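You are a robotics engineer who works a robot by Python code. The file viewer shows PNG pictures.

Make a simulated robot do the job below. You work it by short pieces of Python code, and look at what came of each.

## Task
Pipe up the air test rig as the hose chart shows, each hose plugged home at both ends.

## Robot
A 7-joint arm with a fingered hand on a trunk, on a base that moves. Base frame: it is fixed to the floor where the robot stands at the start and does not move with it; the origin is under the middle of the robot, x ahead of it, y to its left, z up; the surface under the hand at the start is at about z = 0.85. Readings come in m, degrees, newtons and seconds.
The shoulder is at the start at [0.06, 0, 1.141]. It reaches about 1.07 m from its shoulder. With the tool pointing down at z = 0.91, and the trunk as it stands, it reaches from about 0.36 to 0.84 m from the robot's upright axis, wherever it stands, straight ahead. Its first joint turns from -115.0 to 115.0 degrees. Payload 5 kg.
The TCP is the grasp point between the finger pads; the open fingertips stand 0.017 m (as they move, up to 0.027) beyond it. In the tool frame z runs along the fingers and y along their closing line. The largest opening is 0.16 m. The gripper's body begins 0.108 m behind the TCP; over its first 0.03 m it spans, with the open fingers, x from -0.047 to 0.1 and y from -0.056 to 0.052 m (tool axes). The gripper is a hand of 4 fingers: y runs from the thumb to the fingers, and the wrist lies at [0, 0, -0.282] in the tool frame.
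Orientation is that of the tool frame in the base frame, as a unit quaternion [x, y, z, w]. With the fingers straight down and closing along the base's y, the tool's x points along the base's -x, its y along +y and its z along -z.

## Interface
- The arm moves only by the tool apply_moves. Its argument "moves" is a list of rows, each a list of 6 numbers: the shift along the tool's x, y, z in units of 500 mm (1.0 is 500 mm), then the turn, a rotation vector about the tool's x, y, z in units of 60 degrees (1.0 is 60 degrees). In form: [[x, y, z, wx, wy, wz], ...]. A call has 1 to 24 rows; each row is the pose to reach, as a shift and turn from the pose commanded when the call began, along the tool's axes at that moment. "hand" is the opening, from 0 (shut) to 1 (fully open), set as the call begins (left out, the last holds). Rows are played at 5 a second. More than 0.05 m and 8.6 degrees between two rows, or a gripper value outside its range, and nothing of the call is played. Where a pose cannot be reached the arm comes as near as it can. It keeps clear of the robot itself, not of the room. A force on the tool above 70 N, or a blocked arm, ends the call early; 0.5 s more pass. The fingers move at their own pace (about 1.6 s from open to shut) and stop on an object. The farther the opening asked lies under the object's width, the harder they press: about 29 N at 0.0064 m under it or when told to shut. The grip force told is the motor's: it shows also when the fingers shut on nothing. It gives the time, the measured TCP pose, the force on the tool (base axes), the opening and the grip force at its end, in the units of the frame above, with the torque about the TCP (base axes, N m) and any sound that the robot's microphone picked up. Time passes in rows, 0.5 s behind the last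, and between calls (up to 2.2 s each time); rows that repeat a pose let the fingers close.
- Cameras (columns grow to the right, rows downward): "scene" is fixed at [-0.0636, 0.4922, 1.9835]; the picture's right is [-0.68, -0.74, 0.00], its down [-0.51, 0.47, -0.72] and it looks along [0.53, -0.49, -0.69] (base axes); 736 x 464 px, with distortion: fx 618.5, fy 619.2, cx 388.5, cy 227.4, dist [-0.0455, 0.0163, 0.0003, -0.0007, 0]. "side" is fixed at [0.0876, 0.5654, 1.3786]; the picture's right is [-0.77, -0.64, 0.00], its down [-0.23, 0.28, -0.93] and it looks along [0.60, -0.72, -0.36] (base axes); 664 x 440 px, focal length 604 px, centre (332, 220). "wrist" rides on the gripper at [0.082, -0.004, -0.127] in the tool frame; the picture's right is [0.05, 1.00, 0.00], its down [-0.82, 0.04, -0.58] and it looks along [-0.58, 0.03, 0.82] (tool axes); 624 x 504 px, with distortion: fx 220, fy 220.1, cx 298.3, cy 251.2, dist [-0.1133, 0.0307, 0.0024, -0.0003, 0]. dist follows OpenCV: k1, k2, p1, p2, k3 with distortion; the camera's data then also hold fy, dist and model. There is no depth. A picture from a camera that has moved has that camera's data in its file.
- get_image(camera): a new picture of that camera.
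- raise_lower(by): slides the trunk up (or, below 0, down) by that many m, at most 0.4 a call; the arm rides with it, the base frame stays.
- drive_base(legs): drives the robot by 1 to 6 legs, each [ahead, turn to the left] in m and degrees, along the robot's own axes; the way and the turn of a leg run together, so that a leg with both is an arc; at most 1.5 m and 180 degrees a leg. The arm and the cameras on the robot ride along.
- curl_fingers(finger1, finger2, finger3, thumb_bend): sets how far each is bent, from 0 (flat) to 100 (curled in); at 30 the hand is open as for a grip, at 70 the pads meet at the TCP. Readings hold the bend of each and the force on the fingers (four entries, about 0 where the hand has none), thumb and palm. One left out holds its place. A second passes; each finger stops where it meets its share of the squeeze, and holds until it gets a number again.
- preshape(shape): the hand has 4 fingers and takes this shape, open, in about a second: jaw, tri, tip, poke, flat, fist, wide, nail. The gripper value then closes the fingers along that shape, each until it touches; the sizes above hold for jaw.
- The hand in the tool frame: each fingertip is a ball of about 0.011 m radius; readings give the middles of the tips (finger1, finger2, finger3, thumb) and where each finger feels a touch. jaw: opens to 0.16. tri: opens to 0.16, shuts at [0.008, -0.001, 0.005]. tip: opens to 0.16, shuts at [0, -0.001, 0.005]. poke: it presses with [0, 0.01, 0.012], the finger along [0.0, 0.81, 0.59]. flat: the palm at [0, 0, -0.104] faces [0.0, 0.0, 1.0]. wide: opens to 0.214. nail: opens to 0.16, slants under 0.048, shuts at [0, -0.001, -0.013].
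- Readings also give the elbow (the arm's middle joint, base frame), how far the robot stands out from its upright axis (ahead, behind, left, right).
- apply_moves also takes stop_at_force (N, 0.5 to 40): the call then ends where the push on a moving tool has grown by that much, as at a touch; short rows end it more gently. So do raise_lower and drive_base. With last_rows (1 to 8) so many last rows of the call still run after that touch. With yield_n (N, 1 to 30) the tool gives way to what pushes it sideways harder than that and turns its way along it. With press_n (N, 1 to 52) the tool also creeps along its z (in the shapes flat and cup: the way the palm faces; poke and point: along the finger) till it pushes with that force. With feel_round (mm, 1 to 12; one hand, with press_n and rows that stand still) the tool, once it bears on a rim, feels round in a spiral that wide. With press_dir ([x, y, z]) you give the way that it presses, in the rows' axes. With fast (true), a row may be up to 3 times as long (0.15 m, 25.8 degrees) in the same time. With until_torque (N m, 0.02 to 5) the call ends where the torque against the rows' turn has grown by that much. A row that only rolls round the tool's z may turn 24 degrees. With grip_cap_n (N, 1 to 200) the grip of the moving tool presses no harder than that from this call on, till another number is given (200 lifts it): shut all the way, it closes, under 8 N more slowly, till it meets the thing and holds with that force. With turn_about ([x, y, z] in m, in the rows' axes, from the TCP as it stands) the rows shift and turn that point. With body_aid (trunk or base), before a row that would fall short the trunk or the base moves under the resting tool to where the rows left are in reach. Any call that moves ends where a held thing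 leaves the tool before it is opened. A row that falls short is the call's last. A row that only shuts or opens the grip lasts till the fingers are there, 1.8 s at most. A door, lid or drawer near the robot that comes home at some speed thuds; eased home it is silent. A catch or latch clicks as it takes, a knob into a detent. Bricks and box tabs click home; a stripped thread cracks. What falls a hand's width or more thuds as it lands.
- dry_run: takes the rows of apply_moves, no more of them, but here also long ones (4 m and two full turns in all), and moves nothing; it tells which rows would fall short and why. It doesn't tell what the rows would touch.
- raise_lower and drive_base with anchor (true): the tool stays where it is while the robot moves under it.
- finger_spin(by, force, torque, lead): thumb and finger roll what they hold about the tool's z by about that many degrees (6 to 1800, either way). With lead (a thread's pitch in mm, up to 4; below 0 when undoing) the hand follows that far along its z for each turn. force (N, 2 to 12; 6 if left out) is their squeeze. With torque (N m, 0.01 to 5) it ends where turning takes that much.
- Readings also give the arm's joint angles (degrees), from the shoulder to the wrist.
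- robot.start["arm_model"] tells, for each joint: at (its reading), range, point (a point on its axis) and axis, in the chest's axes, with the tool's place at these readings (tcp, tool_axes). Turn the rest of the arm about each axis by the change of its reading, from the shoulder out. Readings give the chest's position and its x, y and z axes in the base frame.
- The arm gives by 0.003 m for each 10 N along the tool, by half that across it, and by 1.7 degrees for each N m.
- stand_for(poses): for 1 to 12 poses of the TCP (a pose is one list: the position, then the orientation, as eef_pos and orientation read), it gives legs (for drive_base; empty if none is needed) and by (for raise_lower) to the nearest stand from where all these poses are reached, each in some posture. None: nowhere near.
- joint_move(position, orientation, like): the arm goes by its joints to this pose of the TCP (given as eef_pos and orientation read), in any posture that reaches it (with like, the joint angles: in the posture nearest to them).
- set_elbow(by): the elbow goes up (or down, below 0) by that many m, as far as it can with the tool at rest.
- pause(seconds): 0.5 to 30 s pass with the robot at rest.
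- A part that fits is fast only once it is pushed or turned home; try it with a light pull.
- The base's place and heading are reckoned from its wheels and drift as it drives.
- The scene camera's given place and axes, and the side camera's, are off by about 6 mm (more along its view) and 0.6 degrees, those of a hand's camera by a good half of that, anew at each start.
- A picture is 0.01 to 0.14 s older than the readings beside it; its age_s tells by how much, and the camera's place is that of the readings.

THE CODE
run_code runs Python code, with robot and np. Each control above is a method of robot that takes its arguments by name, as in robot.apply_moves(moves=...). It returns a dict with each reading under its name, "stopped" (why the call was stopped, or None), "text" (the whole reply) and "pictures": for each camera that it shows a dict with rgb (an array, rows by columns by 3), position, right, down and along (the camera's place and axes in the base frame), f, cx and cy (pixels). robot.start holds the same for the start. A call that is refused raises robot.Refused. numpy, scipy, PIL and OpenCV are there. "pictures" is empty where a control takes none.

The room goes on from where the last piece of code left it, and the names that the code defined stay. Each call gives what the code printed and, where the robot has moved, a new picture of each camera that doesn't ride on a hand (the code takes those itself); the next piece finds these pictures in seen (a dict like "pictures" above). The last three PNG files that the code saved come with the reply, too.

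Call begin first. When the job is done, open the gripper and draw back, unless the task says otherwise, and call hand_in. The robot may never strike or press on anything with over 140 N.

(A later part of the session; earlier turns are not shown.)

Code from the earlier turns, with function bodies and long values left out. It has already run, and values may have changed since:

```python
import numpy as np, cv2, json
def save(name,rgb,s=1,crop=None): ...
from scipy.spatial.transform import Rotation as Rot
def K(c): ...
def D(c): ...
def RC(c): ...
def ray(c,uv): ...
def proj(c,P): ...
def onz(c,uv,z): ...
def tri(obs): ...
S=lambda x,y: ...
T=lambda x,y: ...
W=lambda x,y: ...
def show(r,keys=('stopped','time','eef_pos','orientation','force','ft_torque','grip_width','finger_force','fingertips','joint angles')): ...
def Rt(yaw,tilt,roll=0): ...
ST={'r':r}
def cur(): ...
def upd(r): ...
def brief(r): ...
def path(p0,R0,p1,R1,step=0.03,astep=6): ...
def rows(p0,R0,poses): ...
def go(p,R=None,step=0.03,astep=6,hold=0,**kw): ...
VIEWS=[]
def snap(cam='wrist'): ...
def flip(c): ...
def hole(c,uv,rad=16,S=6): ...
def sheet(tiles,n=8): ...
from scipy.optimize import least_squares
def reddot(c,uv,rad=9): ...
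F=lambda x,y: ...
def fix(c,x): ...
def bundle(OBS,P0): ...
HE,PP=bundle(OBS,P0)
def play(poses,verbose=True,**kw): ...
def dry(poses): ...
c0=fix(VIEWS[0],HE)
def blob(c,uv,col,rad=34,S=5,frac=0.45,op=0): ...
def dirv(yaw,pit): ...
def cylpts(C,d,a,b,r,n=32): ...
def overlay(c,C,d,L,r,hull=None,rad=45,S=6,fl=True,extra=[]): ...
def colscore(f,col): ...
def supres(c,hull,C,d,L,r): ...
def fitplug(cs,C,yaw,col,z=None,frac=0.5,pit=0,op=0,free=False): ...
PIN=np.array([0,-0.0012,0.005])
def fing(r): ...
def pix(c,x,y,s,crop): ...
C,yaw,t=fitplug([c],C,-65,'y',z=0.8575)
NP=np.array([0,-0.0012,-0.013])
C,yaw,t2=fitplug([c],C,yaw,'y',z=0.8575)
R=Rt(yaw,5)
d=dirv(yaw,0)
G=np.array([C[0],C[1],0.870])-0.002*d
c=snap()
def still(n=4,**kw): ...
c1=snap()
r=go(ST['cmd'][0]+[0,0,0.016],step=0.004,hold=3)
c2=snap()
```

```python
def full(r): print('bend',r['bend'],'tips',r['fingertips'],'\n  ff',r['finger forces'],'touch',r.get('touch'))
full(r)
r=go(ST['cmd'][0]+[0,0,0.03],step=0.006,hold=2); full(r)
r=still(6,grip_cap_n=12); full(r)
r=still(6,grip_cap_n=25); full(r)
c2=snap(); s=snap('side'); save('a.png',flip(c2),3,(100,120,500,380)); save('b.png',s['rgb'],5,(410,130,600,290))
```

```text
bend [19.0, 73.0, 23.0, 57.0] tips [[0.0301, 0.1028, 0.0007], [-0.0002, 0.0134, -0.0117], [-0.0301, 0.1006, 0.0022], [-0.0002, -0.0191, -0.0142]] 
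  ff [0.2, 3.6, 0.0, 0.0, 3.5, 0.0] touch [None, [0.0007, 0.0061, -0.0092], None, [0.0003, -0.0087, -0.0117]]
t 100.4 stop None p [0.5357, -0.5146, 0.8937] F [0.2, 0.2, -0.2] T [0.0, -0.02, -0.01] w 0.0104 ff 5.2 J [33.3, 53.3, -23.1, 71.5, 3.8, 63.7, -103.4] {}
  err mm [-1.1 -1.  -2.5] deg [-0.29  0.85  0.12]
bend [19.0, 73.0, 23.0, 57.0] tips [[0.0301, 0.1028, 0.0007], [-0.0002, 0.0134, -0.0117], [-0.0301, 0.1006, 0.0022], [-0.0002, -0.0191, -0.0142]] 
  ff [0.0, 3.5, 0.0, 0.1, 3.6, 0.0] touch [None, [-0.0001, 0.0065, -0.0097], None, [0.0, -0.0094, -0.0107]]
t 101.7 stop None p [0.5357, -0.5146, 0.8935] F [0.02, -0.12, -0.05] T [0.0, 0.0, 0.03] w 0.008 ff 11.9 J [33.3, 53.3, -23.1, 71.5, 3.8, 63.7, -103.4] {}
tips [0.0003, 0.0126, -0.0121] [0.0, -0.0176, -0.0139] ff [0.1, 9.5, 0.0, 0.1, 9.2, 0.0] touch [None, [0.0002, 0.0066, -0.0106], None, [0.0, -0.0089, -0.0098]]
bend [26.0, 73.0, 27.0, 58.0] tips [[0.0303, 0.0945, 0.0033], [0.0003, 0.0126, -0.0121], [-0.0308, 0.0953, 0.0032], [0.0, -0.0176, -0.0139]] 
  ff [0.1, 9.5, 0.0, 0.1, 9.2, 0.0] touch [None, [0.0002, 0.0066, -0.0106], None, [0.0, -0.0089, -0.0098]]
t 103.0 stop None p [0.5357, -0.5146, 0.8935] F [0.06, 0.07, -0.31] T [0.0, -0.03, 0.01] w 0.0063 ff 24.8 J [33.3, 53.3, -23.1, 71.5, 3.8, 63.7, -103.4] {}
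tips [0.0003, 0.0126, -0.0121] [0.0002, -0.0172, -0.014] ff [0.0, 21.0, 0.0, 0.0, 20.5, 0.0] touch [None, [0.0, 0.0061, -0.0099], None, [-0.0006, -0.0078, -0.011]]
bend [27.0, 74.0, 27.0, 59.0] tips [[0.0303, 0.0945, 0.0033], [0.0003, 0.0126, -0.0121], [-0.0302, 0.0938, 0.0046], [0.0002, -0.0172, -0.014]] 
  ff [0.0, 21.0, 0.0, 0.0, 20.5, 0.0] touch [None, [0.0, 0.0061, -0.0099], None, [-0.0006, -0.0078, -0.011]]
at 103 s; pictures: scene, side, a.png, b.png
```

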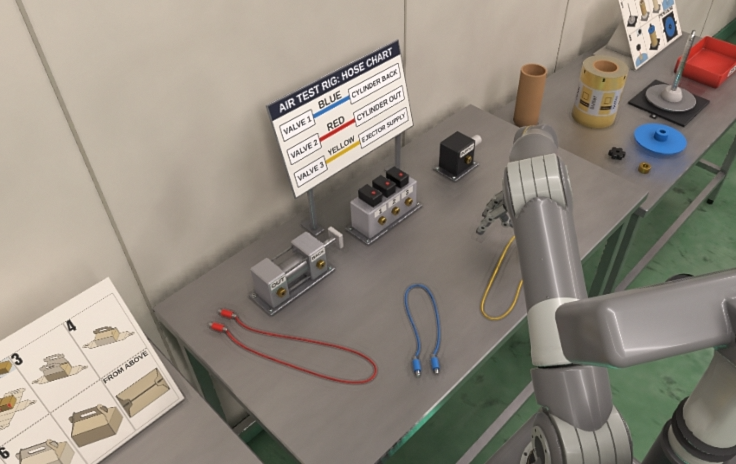

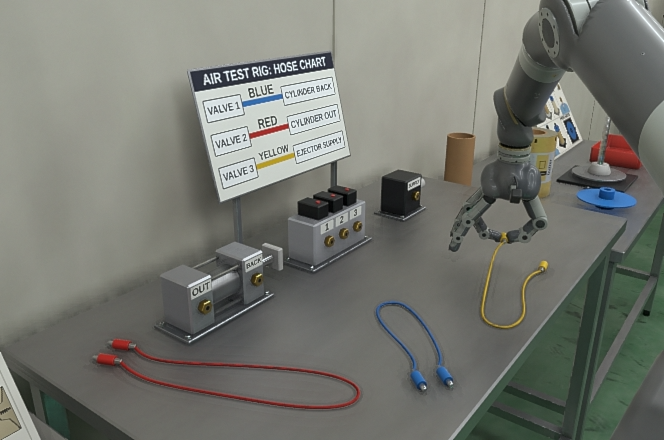

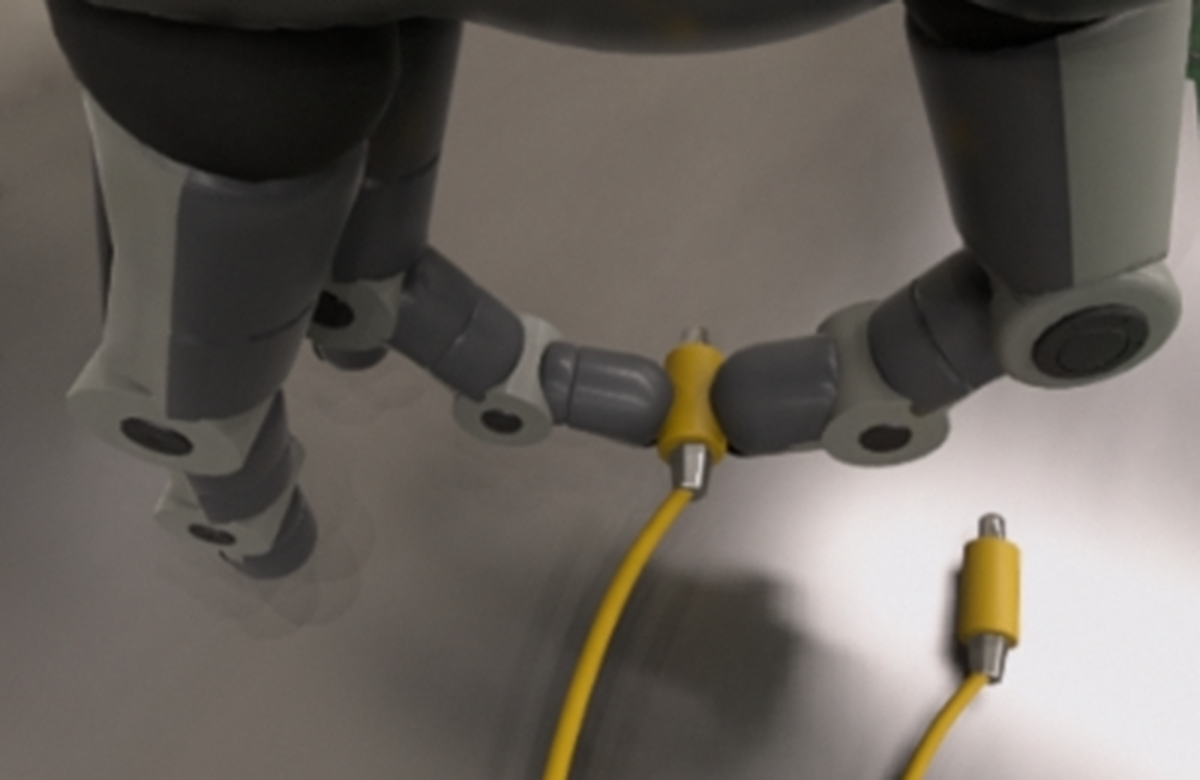

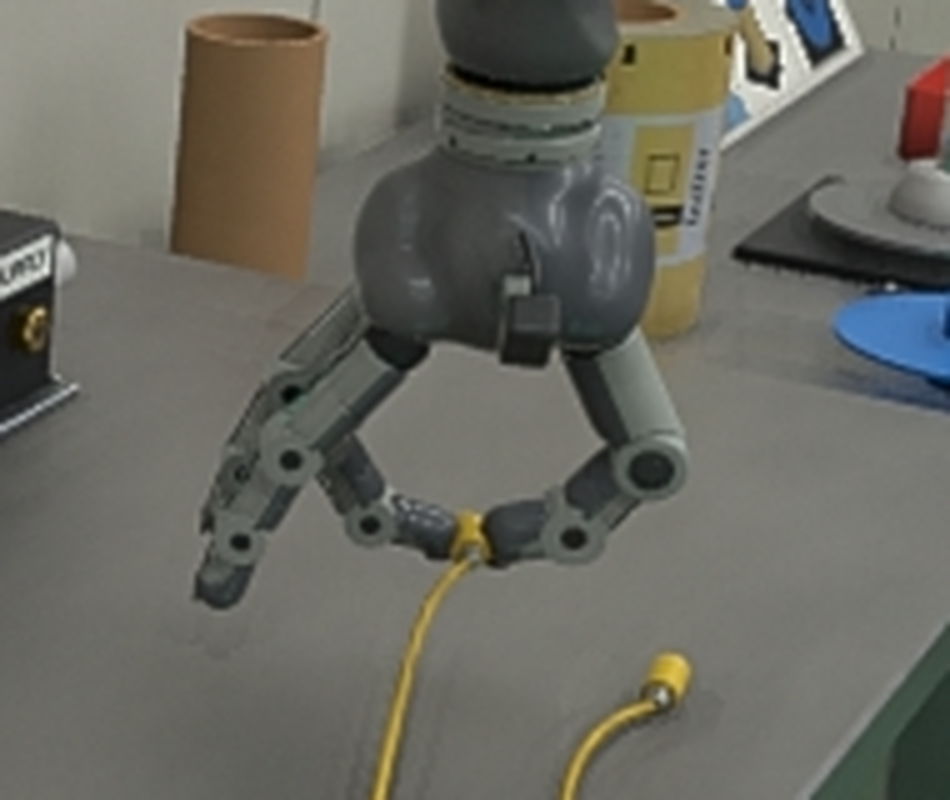

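```python
r=go(ST['cmd'][0]+[0,0,-0.016],step=0.006,hold=2); full(r)
r=upd(robot.curl_fingers(finger1=0,finger3=0)); print(r['text'])
r=upd(robot.pause(seconds=1.5)); brief(r); full(r)
c2=snap(); s=snap('side'); save('a.png',flip(c2),3,(100,120,500,380)); save('b.png',s['rgb'],5,(410,130,600,290))
```

```text
t 104.1 stop None p [0.5368, -0.5159, 0.8772] F [-0.25, -0.12, -0.08] T [-0.01, 0.04, 0.01] w 0.0063 ff 25.1 J [33.6, 54.5, -22.6, 71.7, 4.6, 62.0, -103.0] {}
  err mm [ 0.  -2.3 -3. ] deg [-0.29  0.85  0.12]
bend [27.0, 74.0, 27.0, 59.0] tips [[0.0303, 0.0945, 0.0033], [0.0003, 0.0126, -0.0121], [-0.0302, 0.0938, 0.0046], [0.0002, -0.0172, -0.014]] 
  ff [0.0, 21.1, 0.0, 0.1, 20.6, 0.0] touch [None, [0.0002, 0.0061, -0.0099], None, [0.0005, -0.0078, -0.0107]]
time: 105.2
eef_pos: [0.5368, -0.5159, 0.8773]
orientation: [0.519, 0.854, -0.022, 0.037]
force: [0.0, 0.6, -0.4]
mean force: [0.14, 0.09, -0.27]
ft_torque: [-0.02, -0.02, 0.03]
grip_width: 0.1292
finger_force: 20.6
shape: fingers
bend: [3.0, 74.0, 3.0, 59.0]
finger forces: [0.1, 21.1, 0.0, 0.0, 20.4, 0.0]
fingertips: [[0.029, 0.1239, -0.0139], [0.0003, 0.0126, -0.0121], [-0.0304, 0.1232, -0.0142], [0.0002, -0.0172, -0.014]]
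touch: [-, [0.0, 0.0059, -0.0096], -, [-0.0001, -0.0078, -0.0116]]
joint angles: [33.6, 54.5, -22.6, 71.7, 4.6, 62.0, -103.0]
elbow: [0.331, -0.1987, 1.3359]
trunk travel left (down, up): [-0.751, 0.239]
robot x, y, heading: [0.0009, -0.0001, 0.3]
stands out: [0.678, 0.302, 0.345, 0.565]
chest position: [-0.0001, -0.0004, 1.1411]
chest axes: [[1.0, 0.0, -0.0001], [0.0, 1.0, 0.0001], [0.0001, -0.0001, 1.0]]
t 106.7 stop None p [0.5367, -0.5159, 0.8773] F [-0.17, -0.24, -0.15] T [-0.05, -0.04, 0.02] w 0.1319 ff 20.6 J [33.6, 54.5, -22.6, 71.7, 4.6, 62.0, -103.0] {}
bend [0.0, 74.0, 1.0, 59.0] tips [[0.0304, 0.1251, -0.0159], [0.0003, 0.0126, -0.0121], [-0.0293, 0.1262, -0.0155], [0.0002, -0.0172, -0.014]] 
  ff [0.0, 21.1, 0.1, 0.0, 20.3, 0.0] touch [None, [0.0005, 0.0058, -0.0098], None, [0.0003, -0.0077, -0.0113]]
at 107 s; pictures: scene, side, a.png, b.png
```

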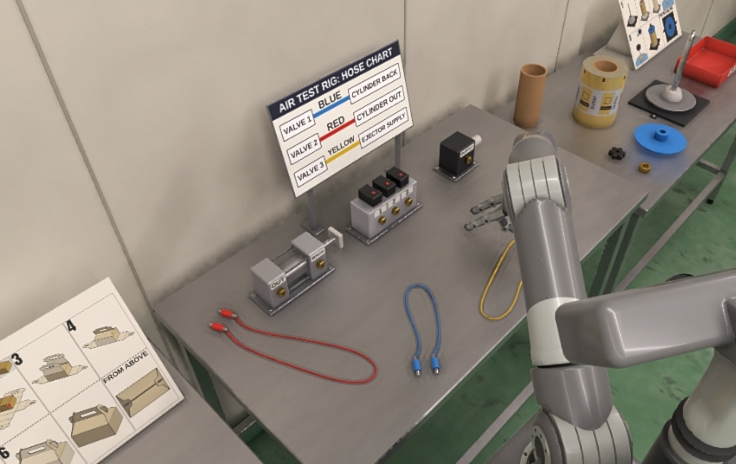

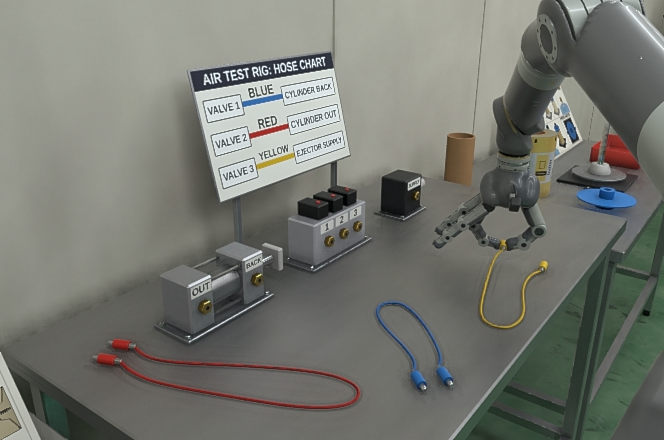

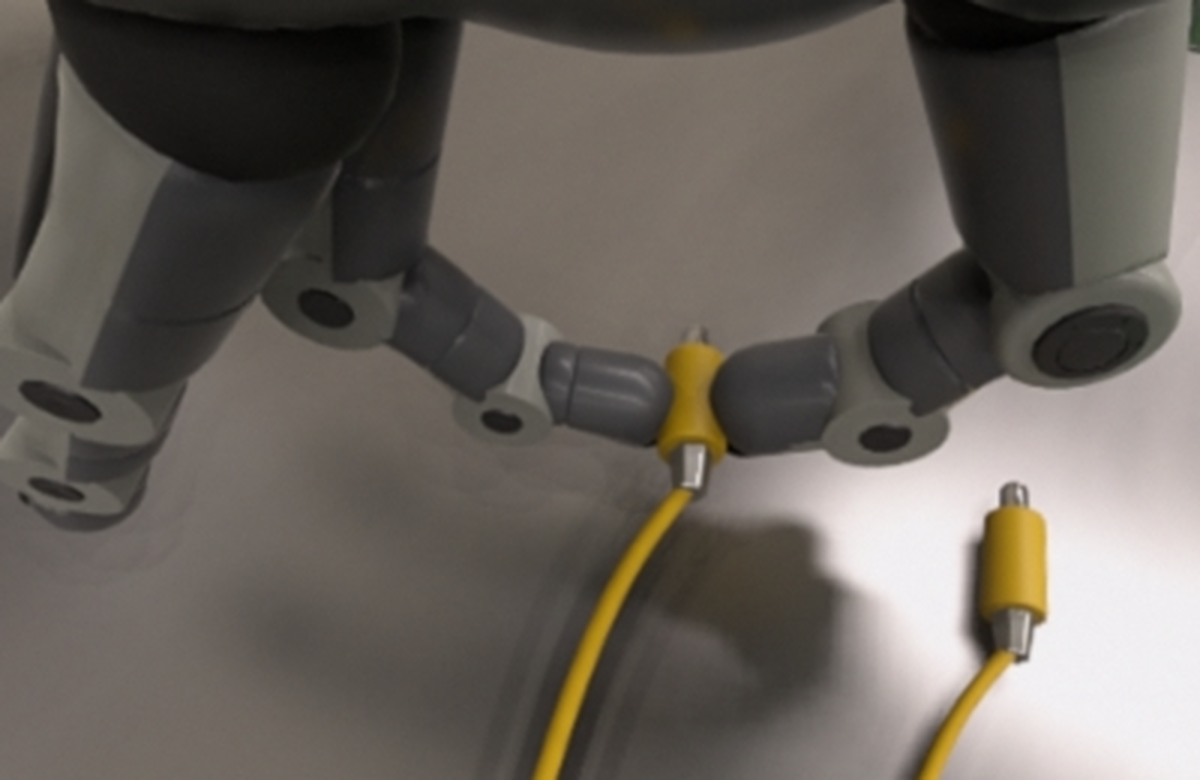

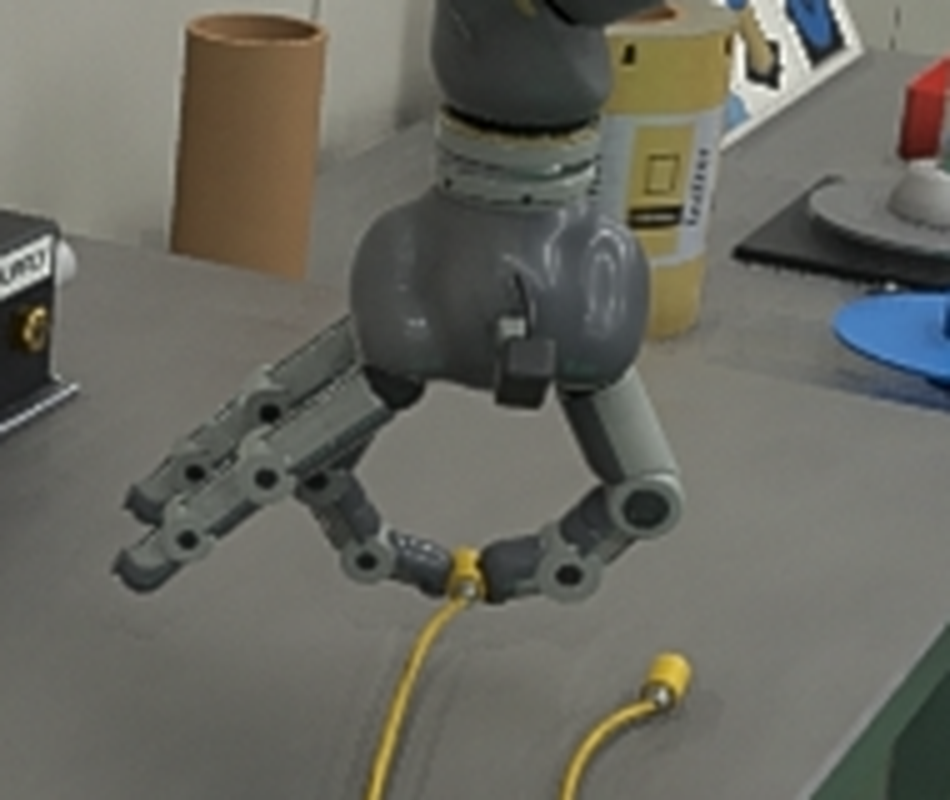

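```python
RY=np.radians(3.0); U=np.array([np.cos(RY),np.sin(RY),0]); V=np.array([-np.sin(RY),np.cos(RY),0]); Z=np.array([0,0,1.])
O=np.array([PP['v2'][0],PP['v2'][1],0.0])
def rig(u,v,z): return O+u*U+v*V+z*Z
def torig(P): P=np.array(P)-O; return np.stack([P@U,P@V,P@Z],-1)
for k in PP: print(k,torig(PP[k]))
BOX={'valve':(0.010,0.07,-0.085,0.085,0.856,0.95),'s1':(0.02,0.06,0.033,0.067,0.95,0.975),'s2':(0.02,0.06,-0.017,0.017,0.95,0.975),'s3':(0.02,0.06,-0.067,-0.033,0.95,0.975),
 'plate':(0.0,0.08,-0.097,0.097,0.85,0.856),'capB':(0.010,0.07,0.235,0.285,0.856,0.94),'capO':(0.010,0.07,0.355,0.405,0.856,0.94),'rod':(0.015,0.065,0.165,0.175,0.88,0.92),'ej':(0.010,0.07,-0.328,-0.268,0.856,0.935)}
def drawbox(c,crop,S=4,fl=True):
    im=cv2.resize(c['rgb'],None,fx=S,fy=S,interpolation=cv2.INTER_CUBIC)
    for k,b in BOX.items():
        P=np.array([rig(b[i],b[2+j],b[4+l]) for i in(0,1) for j in (0,1) for l in (0,1)])
        X=(P-c['position'])@RC(c).T
        if (X[:,2]<0.05).any() or (np.abs(X[:,:2]/X[:,2:])>1.5).any(): continue
        q=((proj(c,P)+.5)*S-.5).astype(int)
        for a in range(8):
            for m in (1,2,4):
                if not a&m: cv2.line(im,tuple(map(int,q[a])),tuple(map(int,q[a|m])),(0,255,0),1)
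    if fl: im=im[::-1,::-1]
    return np.ascontiguousarray(im[crop[1]*S:crop[3]*S,crop[0]*S:crop[2]*S])
save('a.png',np.vstack([drawbox(fix(VIEWS[3],HE),(220,160,450,320),6),drawbox(fix(VIEWS[4],HE),(220,160,450,320),6)]))
save('b.png',np.vstack([drawbox(fix(VIEWS[12],HE),(280,180,560,330),5),drawbox(fix(VIEWS[9],HE),(140,200,420,340),5)]))
save('t.png',np.hstack([drawbox(fix(VIEWS[7],HE),(280,180,420,320),5),drawbox(fix(VIEWS[6],HE),(290,180,430,320),5)]))
```

```text
back [-0.      0.2602  0.9   ]
d1 [0.0349 0.0501 0.9767]
d2 [0.035  0.0002 0.9768]
d3 [ 0.0351 -0.0501  0.9767]
out [0.0002 0.3804 0.899 ]
sup [-0.0017 -0.2983  0.9001]
v1 [-0.0002  0.0499  0.8994]
v2 [0.     0.     0.8995]
v3 [ 0.0003 -0.05    0.8995]
at 107 s; pictures: a.png, b.png, t.png
```

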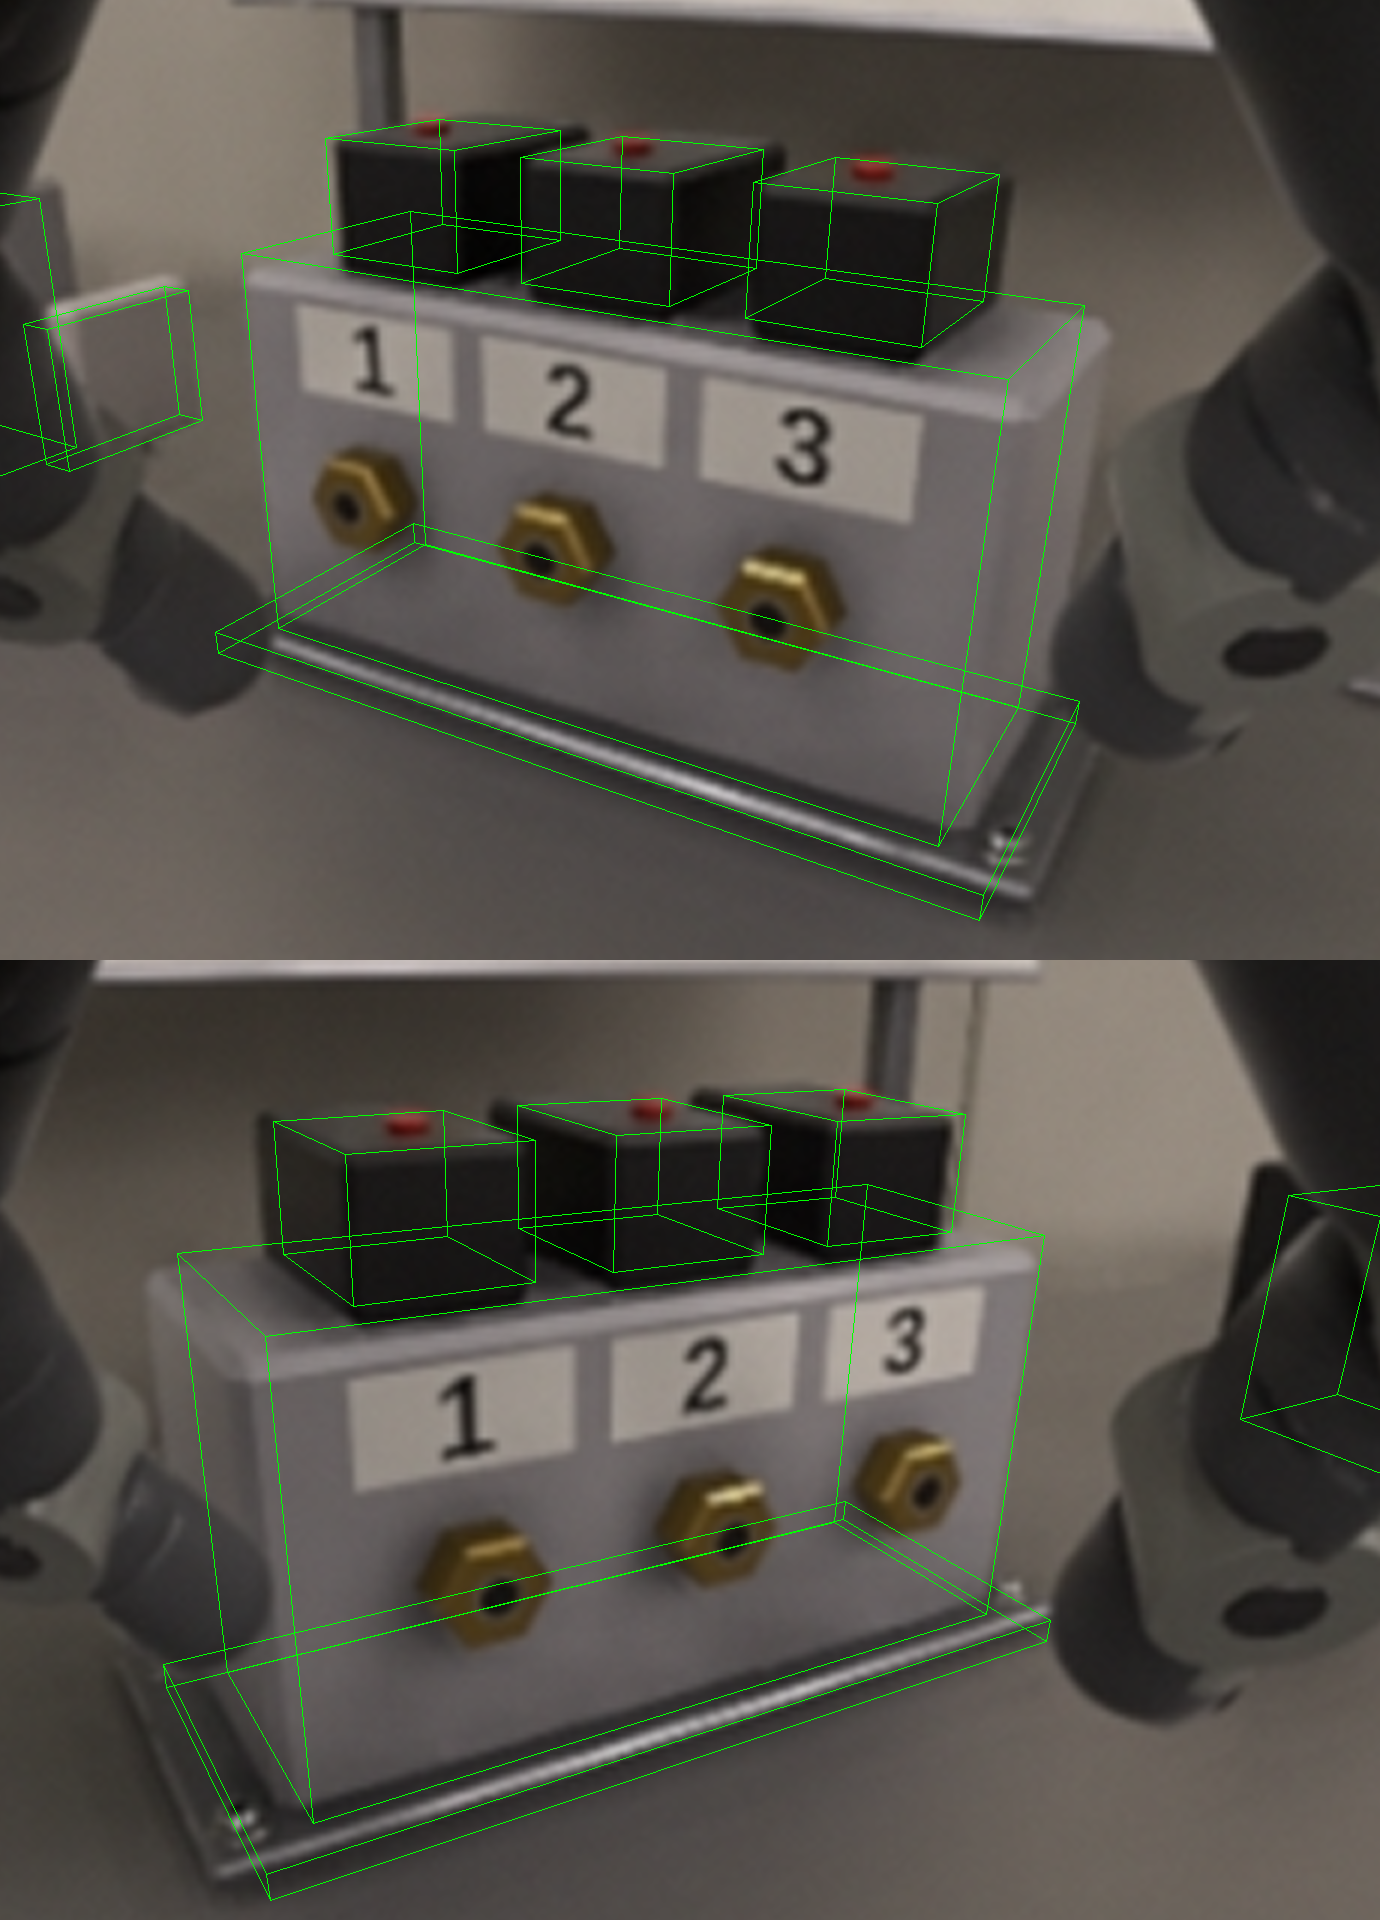

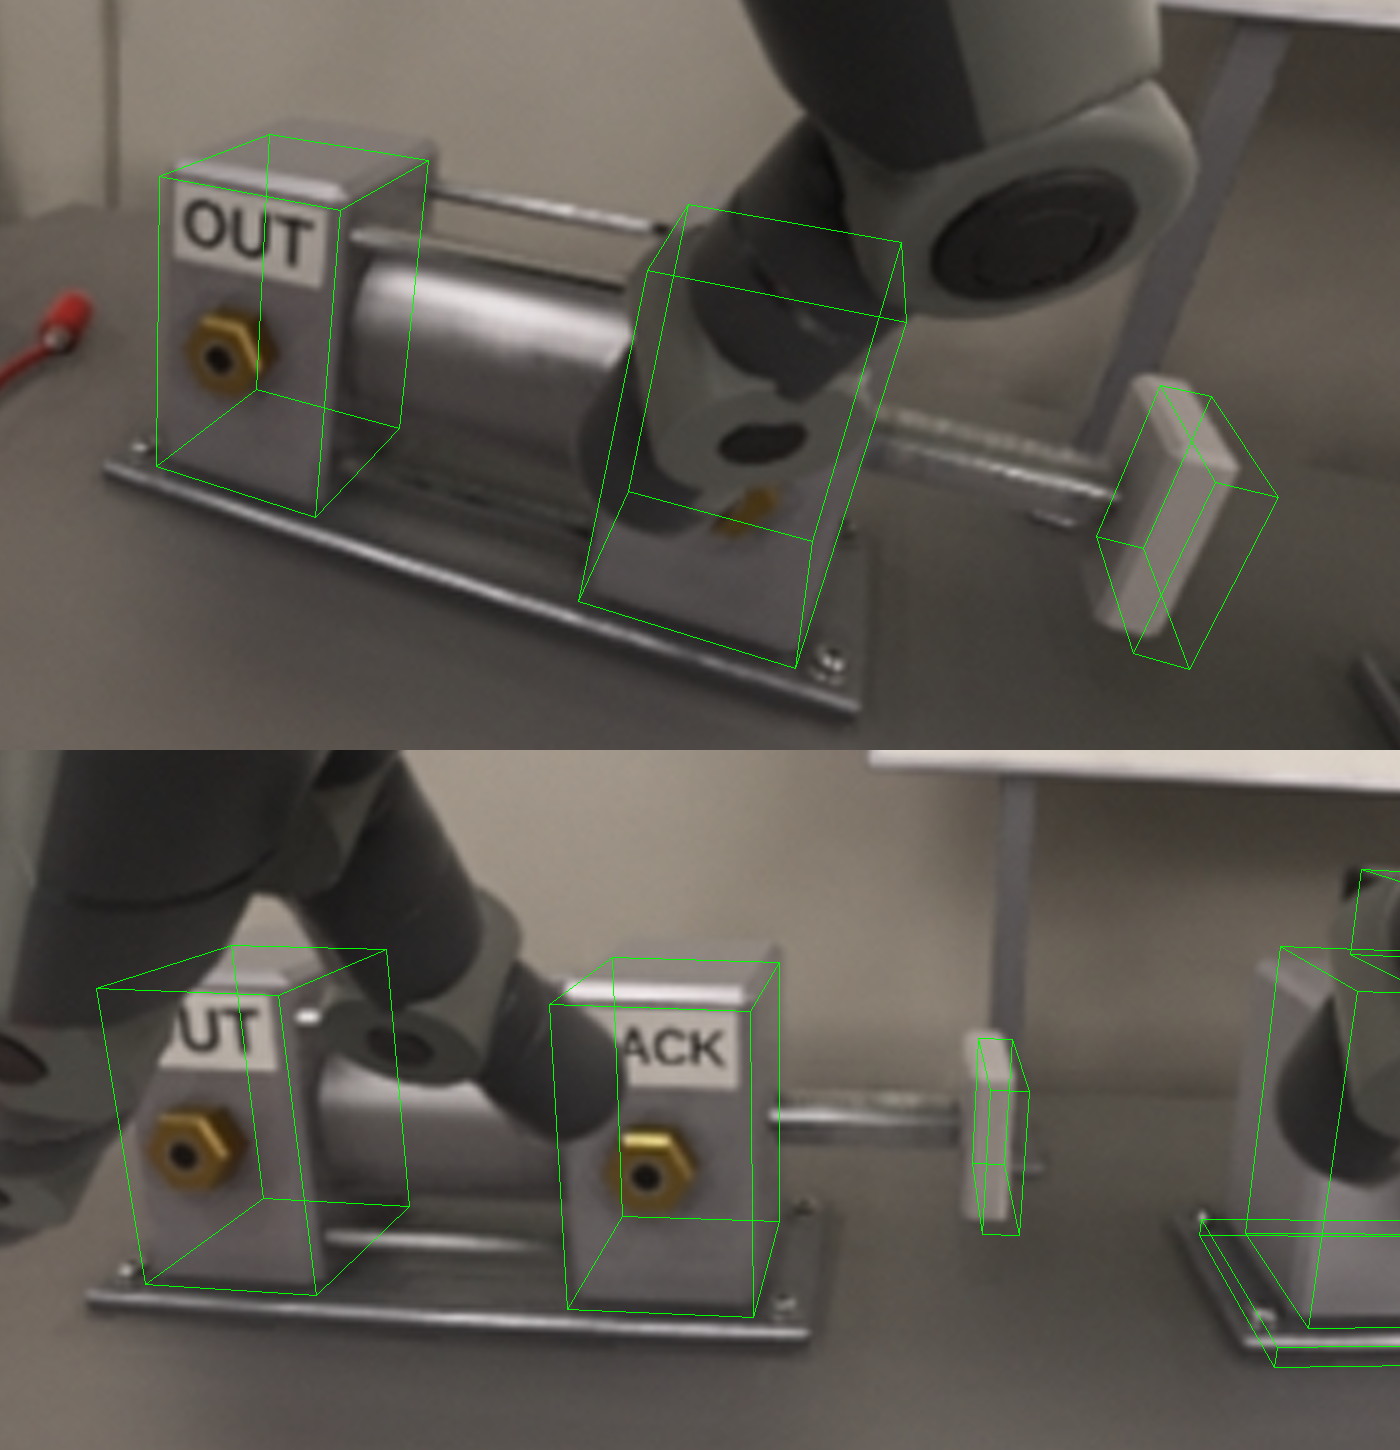

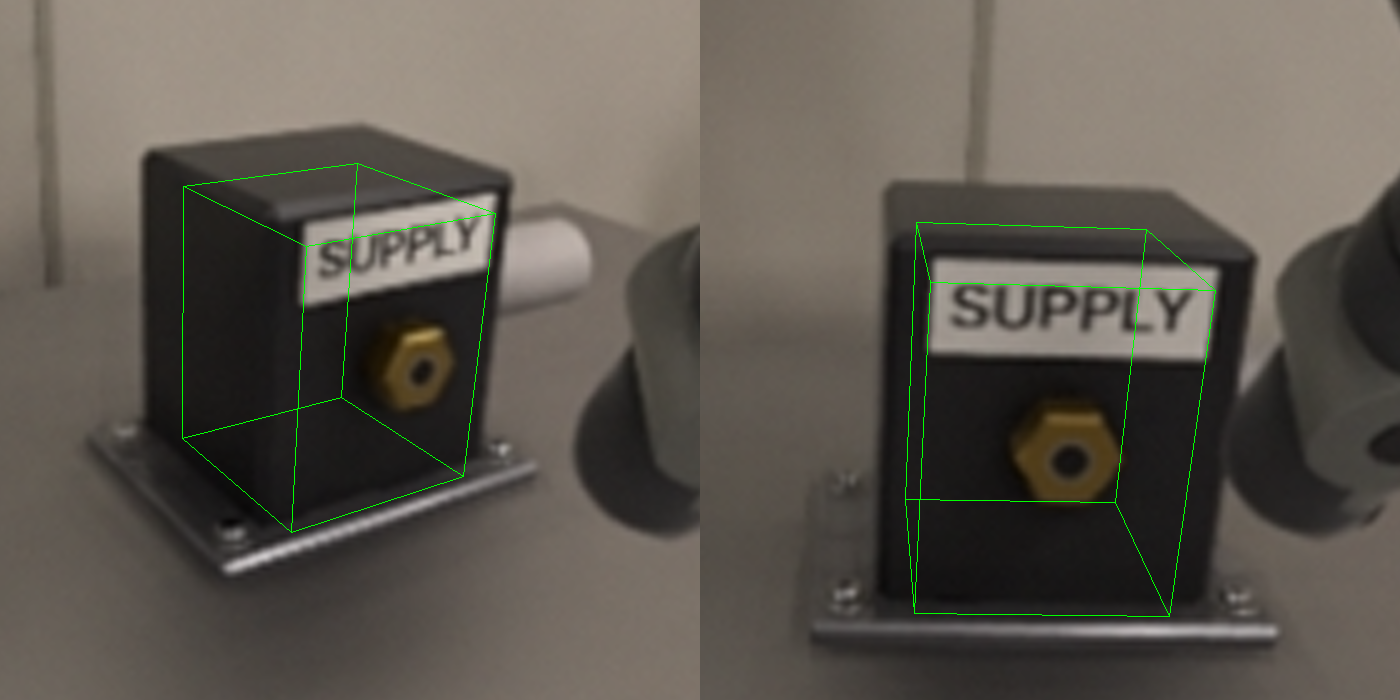

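```python
ST['cmd']=cur()
# hand geometry and the held plug in the tool frame
def tocam_tool(c):
    c=fix(c,HE); d=dict(c); R=c['tR']
    d['position']=R.T@(c['position']-c['tp'])
    for k in('right','down','along'): d[k]=R.T@c[k]
    return d
ct=tocam_tool(c2)
for n,xy,x in [('f2dip',(500,421),.010),('f2pip',(325,307),.011),('thdip',(885,437),.014),('thpip',(1090,340),.016),('f1pip',(60,402),.041),('f1dip',(55,490),.040)]:
    o,d=ray(ct,pix(c2,*xy,3,(100,120))); print(n,o+d*(x-o[0])/d[0])
r=go(ST['cmd'][0]+[0,0,-0.008],step=0.004,hold=1)
r=still(8,hand=0.0,grip_cap_n=5); print(r['shape']); full(r)
c2=snap(); save('a.png',flip(c2),3,(100,120,500,380))
```

```text
f2dip [ 0.01    0.0408 -0.0141]
f2pip [ 0.011   0.0641 -0.0503]
thdip [ 0.014  -0.0397 -0.0198]
thpip [ 0.016  -0.0644 -0.0541]
f1pip [ 0.041   0.0881 -0.0626]
f1dip [ 0.04    0.1186 -0.0298]
t 107.7 stop None p [0.5365, -0.5149, 0.8702] F [0.3, -0.1, 0.3] T [0.02, 0.0, 0.05] w 0.1319 ff 20.4 J [33.7, 55.1, -22.3, 71.7, 4.9, 61.2, -102.8] {}
  err mm [-0.2  1.   0.9] deg [0. 0. 0.]
t 109.5 stop None p [0.5364, -0.5149, 0.8705] F [-0.09, -0.02, -0.33] T [-0.01, 0.01, -0.02] w 0.0073 ff 5.0 J [33.7, 55.1, -22.4, 71.7, 4.9, 61.2, -102.8] {}
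tips [0.0, 0.0145, -0.0115] [-0.0002, -0.0176, -0.0139] ff [0.0, 5.8, 0.0, 0.1, 5.4, 0.1] touch [None, [0.0006, 0.0053, -0.0094], None, [0.0007, -0.0078, -0.0088]]
nail
bend [22.0, 73.0, 22.0, 58.0] tips [[0.03, 0.1002, 0.0016], [0.0, 0.0145, -0.0115], [-0.0307, 0.1015, 0.0012], [-0.0002, -0.0176, -0.0139]] 
  ff [0.0, 5.8, 0.0, 0.1, 5.4, 0.1] touch [None, [0.0006, 0.0053, -0.0094], None, [0.0007, -0.0078, -0.0088]]
at 110 s; pictures: scene, side, a.png
```

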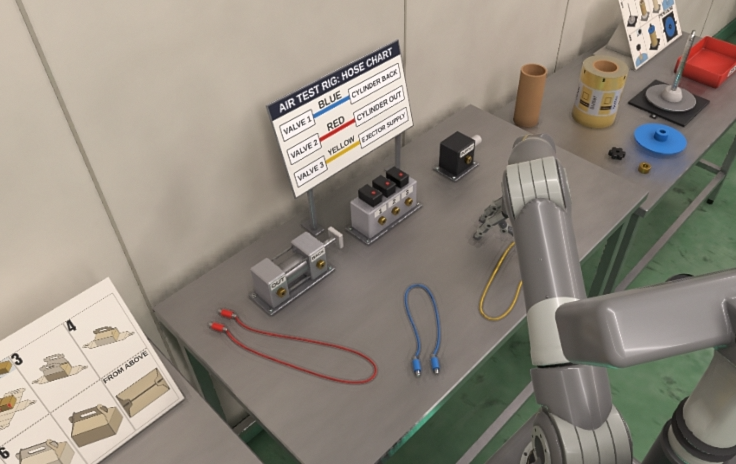

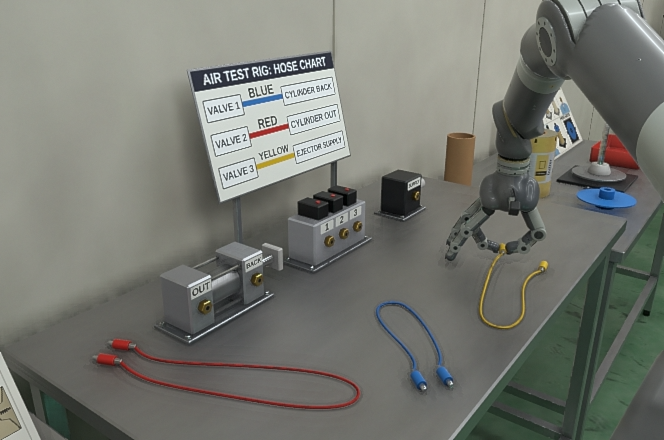

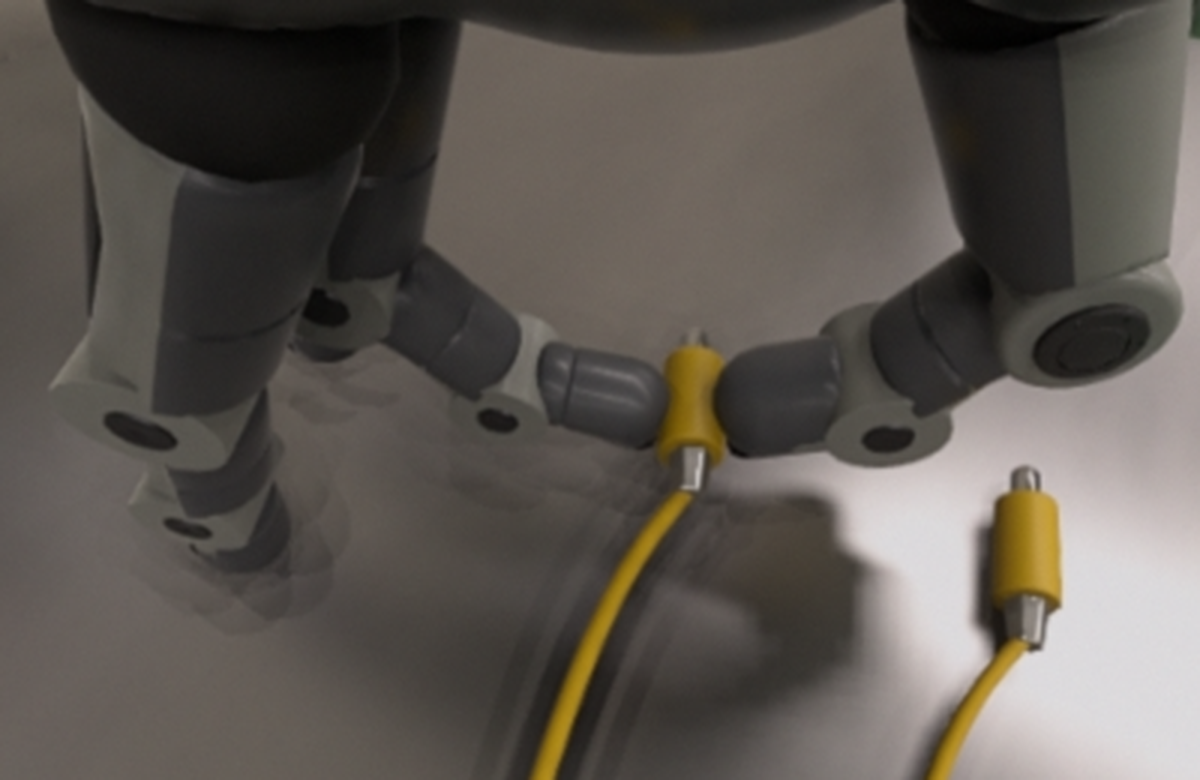

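```python
r=still(4,grip_cap_n=25)
r=upd(robot.curl_fingers(finger1=0,finger3=0)); r=upd(robot.pause(seconds=0.8)); full(r)
p=ST['cmd'][0].copy(); p[2]=0.852
r=go(p,step=0.004,hold=2); full(r)
r=upd(robot.apply_moves(moves=[[0,0,-0.0002,0,0,0]],hand=0.16)); brief(r); full(r)
r=still(3); full(r)
r=go(p+[0,0,0.10],step=0.02,hold=1)
print(robot.start['arm_model'])
```

```text
t 110.4 stop None p [0.5364, -0.5149, 0.8705] F [-0.12, 0.16, -0.14] T [0.03, -0.01, 0.01] w 0.0061 ff 24.4 J [33.7, 55.1, -22.4, 71.7, 4.9, 61.2, -102.8] {}
tips [-0.0001, 0.0135, -0.0127] [0.0007, -0.0173, -0.0136] ff [0.0, 21.1, 0.1, 0.0, 20.5, 0.0] touch [None, [0.0002, 0.0063, -0.01], None, [-0.0006, -0.0074, -0.0098]]
bend [2.0, 74.0, 1.0, 59.0] tips [[0.0304, 0.125, -0.0148], [-0.0001, 0.0135, -0.0127], [-0.0296, 0.125, -0.0162], [0.0007, -0.0173, -0.0136]] 
  ff [0.1, 21.0, 0.0, 0.0, 20.7, 0.0] touch [None, [-0.0003, 0.0064, -0.0095], None, [0.0001, -0.0084, -0.0106]]
t 113.7 stop None p [0.5374, -0.5151, 0.8518] F [0.29, -0.23, -0.18] T [0.03, -0.01, 0.0] w 0.1303 ff 20.6 J [34.1, 56.6, -21.8, 71.7, 5.7, 59.4, -102.4] {}
  err mm [ 0.7  0.8 -0.2] deg [0. 0. 0.]
bend [2.0, 74.0, 1.0, 59.0] tips [[0.0304, 0.125, -0.0148], [-0.0001, 0.0135, -0.0127], [-0.0296, 0.125, -0.0162], [0.0007, -0.0173, -0.0136]] 
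  ff [0.0, 21.0, 0.0, 0.0, 20.5, 0.0] touch [None, [-0.0001, 0.0056, -0.0104], None, [0.0022, -0.0076, -0.0095]]
t 115.0 stop None p [0.5375, -0.515, 0.8518] F [-1.2, 0.0, -0.3] T [-0.01, -0.02, -0.03] w 0.0257 ff 0.1 J [34.0, 56.5, -21.8, 71.7, 5.7, 59.4, -102.4] {}
bend [2.0, 69.0, 2.0, 53.0] tips [[0.0304, 0.125, -0.0148], [0.0002, 0.0234, -0.0125], [-0.0299, 0.1247, -0.0151], [-0.0005, -0.0262, -0.0139]] 
  ff [0.0, 0.1, 0.0, 0.0, 0.0, 0.0] touch None
t 115.7 stop None p [0.5375, -0.515, 0.8518] F [-0.41, 0.32, -0.04] T [-0.03, -0.01, 0.0] w 0.0259 ff 0.0 J [34.0, 56.5, -21.8, 71.7, 5.7, 59.4, -102.4] {}
tips [0.0002, 0.0234, -0.0125] [-0.0005, -0.0262, -0.0139] ff [0.0, 0.0, 0.0, 0.0, 0.1, 0.0] touch None
bend [2.0, 69.0, 2.0, 53.0] tips [[0.0304, 0.125, -0.0148], [0.0002, 0.0234, -0.0125], [-0.03, 0.1238, -0.0146], [-0.0005, -0.0262, -0.0139]] 
  ff [0.0, 0.0, 0.0, 0.0, 0.1, 0.0] touch None
t 117.3 stop None p [0.538, -0.5144, 0.9512] F [-0.4, 1.2, 0.9] T [-0.03, -0.02, 0.03] w 0.0259 ff 0.1 J [32.5, 49.4, -24.8, 69.9, 0.6, 70.6, -104.9] {}
  err mm [ 1.3  1.5 -0.8] deg [0. 0. 0.]
{'at': [74.46, 14.44, 35.56, 99.57, -32.3, 81.47, -149.78], 'range': [[-112.0, 112.0], [-18.0, 155.0], [-147.0, 147.0], [2.0, 147.0], [-164.0, 164.0], [-164.0, 164.0], [-172.0, 172.0]], 'point': [[0.06, 0.0001, -0.0999], [0.06, 0.0001, 0.0001], [0.0677, -0.0278, 0.1125], [0.1163, -0.1167, 0.3667], [0.2183, -0.1998, 0.3577], [0.4186, -0.3482, 0.2612], [0.4186, -0.3482, 0.1912]], 'axis': [[0.0, -0.0001, -1.0], [0.9634, 0.268, 0.0], [0.0668, -0.2402, 0.9684], [0.6329, 0.7606, 0.145], [0.7495, -0.5549, -0.361], [0.7482, 0.4352, -0.5008], [-0.0003, -0.0009, -1.0]], 'slides': [False, False, False, False, False, False, False], 'tcp': [0.4186, -0.3484, -0.0205], 'tool_axes': [[-1.0, 0.0003, 0.0003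], [0.0003, 1.0, -0.0009], [-0.0003, -0.0009, -1.0]]}
at 117 s; pictures: scene, side
```

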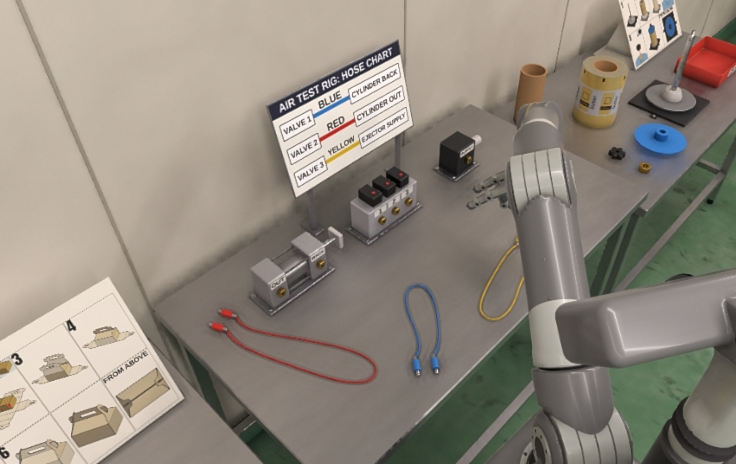

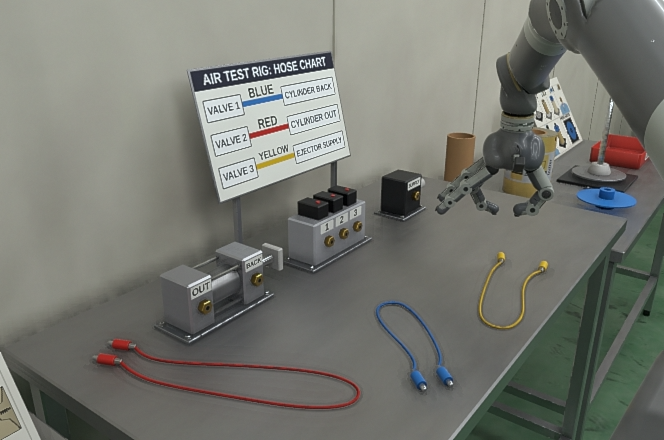

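```python
AM=robot.start['arm_model']; Q0=np.array(AM['at']); AP=np.array(AM['point']); AX=np.array(AM['axis']); AX/=np.linalg.norm(AX,axis=1)[:,None]; RNG=np.array(AM['range'])
def fk(q,allp=False):
    R=np.eye(3);t=np.zeros(3);pts=[]
    for i in range(7):
        pts.append(R@AP[i]+t)
        Ri=Rot.from_rotvec(AX[i]*np.radians(q[i]-Q0[i])).as_matrix()
        t=t+R@(AP[i]-Ri@AP[i]);R=R@Ri
    p=R@np.array(AM['tcp'])+t; Rm=R@np.array(AM['tool_axes']).T
    return (p,Rm,pts) if allp else (p,Rm)
def ik(p,R,q0,base=(0,0,0,1.141),w=1e-4):
    Rb=Rot.from_euler('z',base[2],degrees=True).as_matrix(); pl=Rb.T@(np.array(p)-[base[0],base[1],base[3]]); Rl=Rb.T@R
    def f(q):
        a,B=fk(q); return np.r_[(a-pl)*10,Rot.from_matrix(B@Rl.T).as_rotvec()*3,(q-q0)*w]
    s=least_squares(f,np.clip(q0,RNG[:,0]+1.01,RNG[:,1]-1.01),bounds=(RNG[:,0]+1,RNG[:,1]-1),x_scale=10,max_nfev=60)
    return s.x,np.linalg.norm(s.fun[:6])/10
print(fk(np.array(ST['r']['joint angles']))[0]+ST['r']['chest position'],ST['r']['eef_pos'])
print(np.linalg.norm(AP[3]-AP[1]),np.linalg.norm(AP[5]-AP[3]))
for z in (0.25,0.35,0.45): print('rim',onz(c0,W(790,203),z))
go([0.46,-0.25,1.05],Rt(-90,0))
r=go([0.40,-0.15,1.05],Rt(-170,0),hold=3)
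c=snap(); save('a.png',flip(c),2)
```

```text
[ 0.5366 -0.5151  0.9519] [0.538, -0.5144, 0.9512]
0.3888540728859607 0.39510478357013096
rim [0.2949 0.0377 0.25  ]
rim [ 0.2988 -0.0009  0.35  ]
rim [ 0.3028 -0.0395  0.45  ]
t 119.8 stop None p [0.4583, -0.2489, 1.0495] F [0.4, -0.6, -0.3] T [0.01, 0.03, -0.03] w 0.0259 ff 0.0 J [0.2, 14.2, -35.9, 111.3, -8.6, 67.2, -58.9] {}
  err mm [-1.7  1.1 -0.5] deg [-0.16 -0.    0.16]
t 123.2 stop None p [0.3992, -0.1489, 1.0497] F [0.2, 0.1, 0.16] T [-0.01, 0.0, 0.02] w 0.0259 ff 0.0 J [-15.0, -1.8, -38.0, 127.3, -18.8, 63.6, 40.5] {}
  err mm [-0.8  1.1 -0.3] deg [-0.13  0.22  0.1 ]
at 123 s; pictures: scene, side, a.png
```

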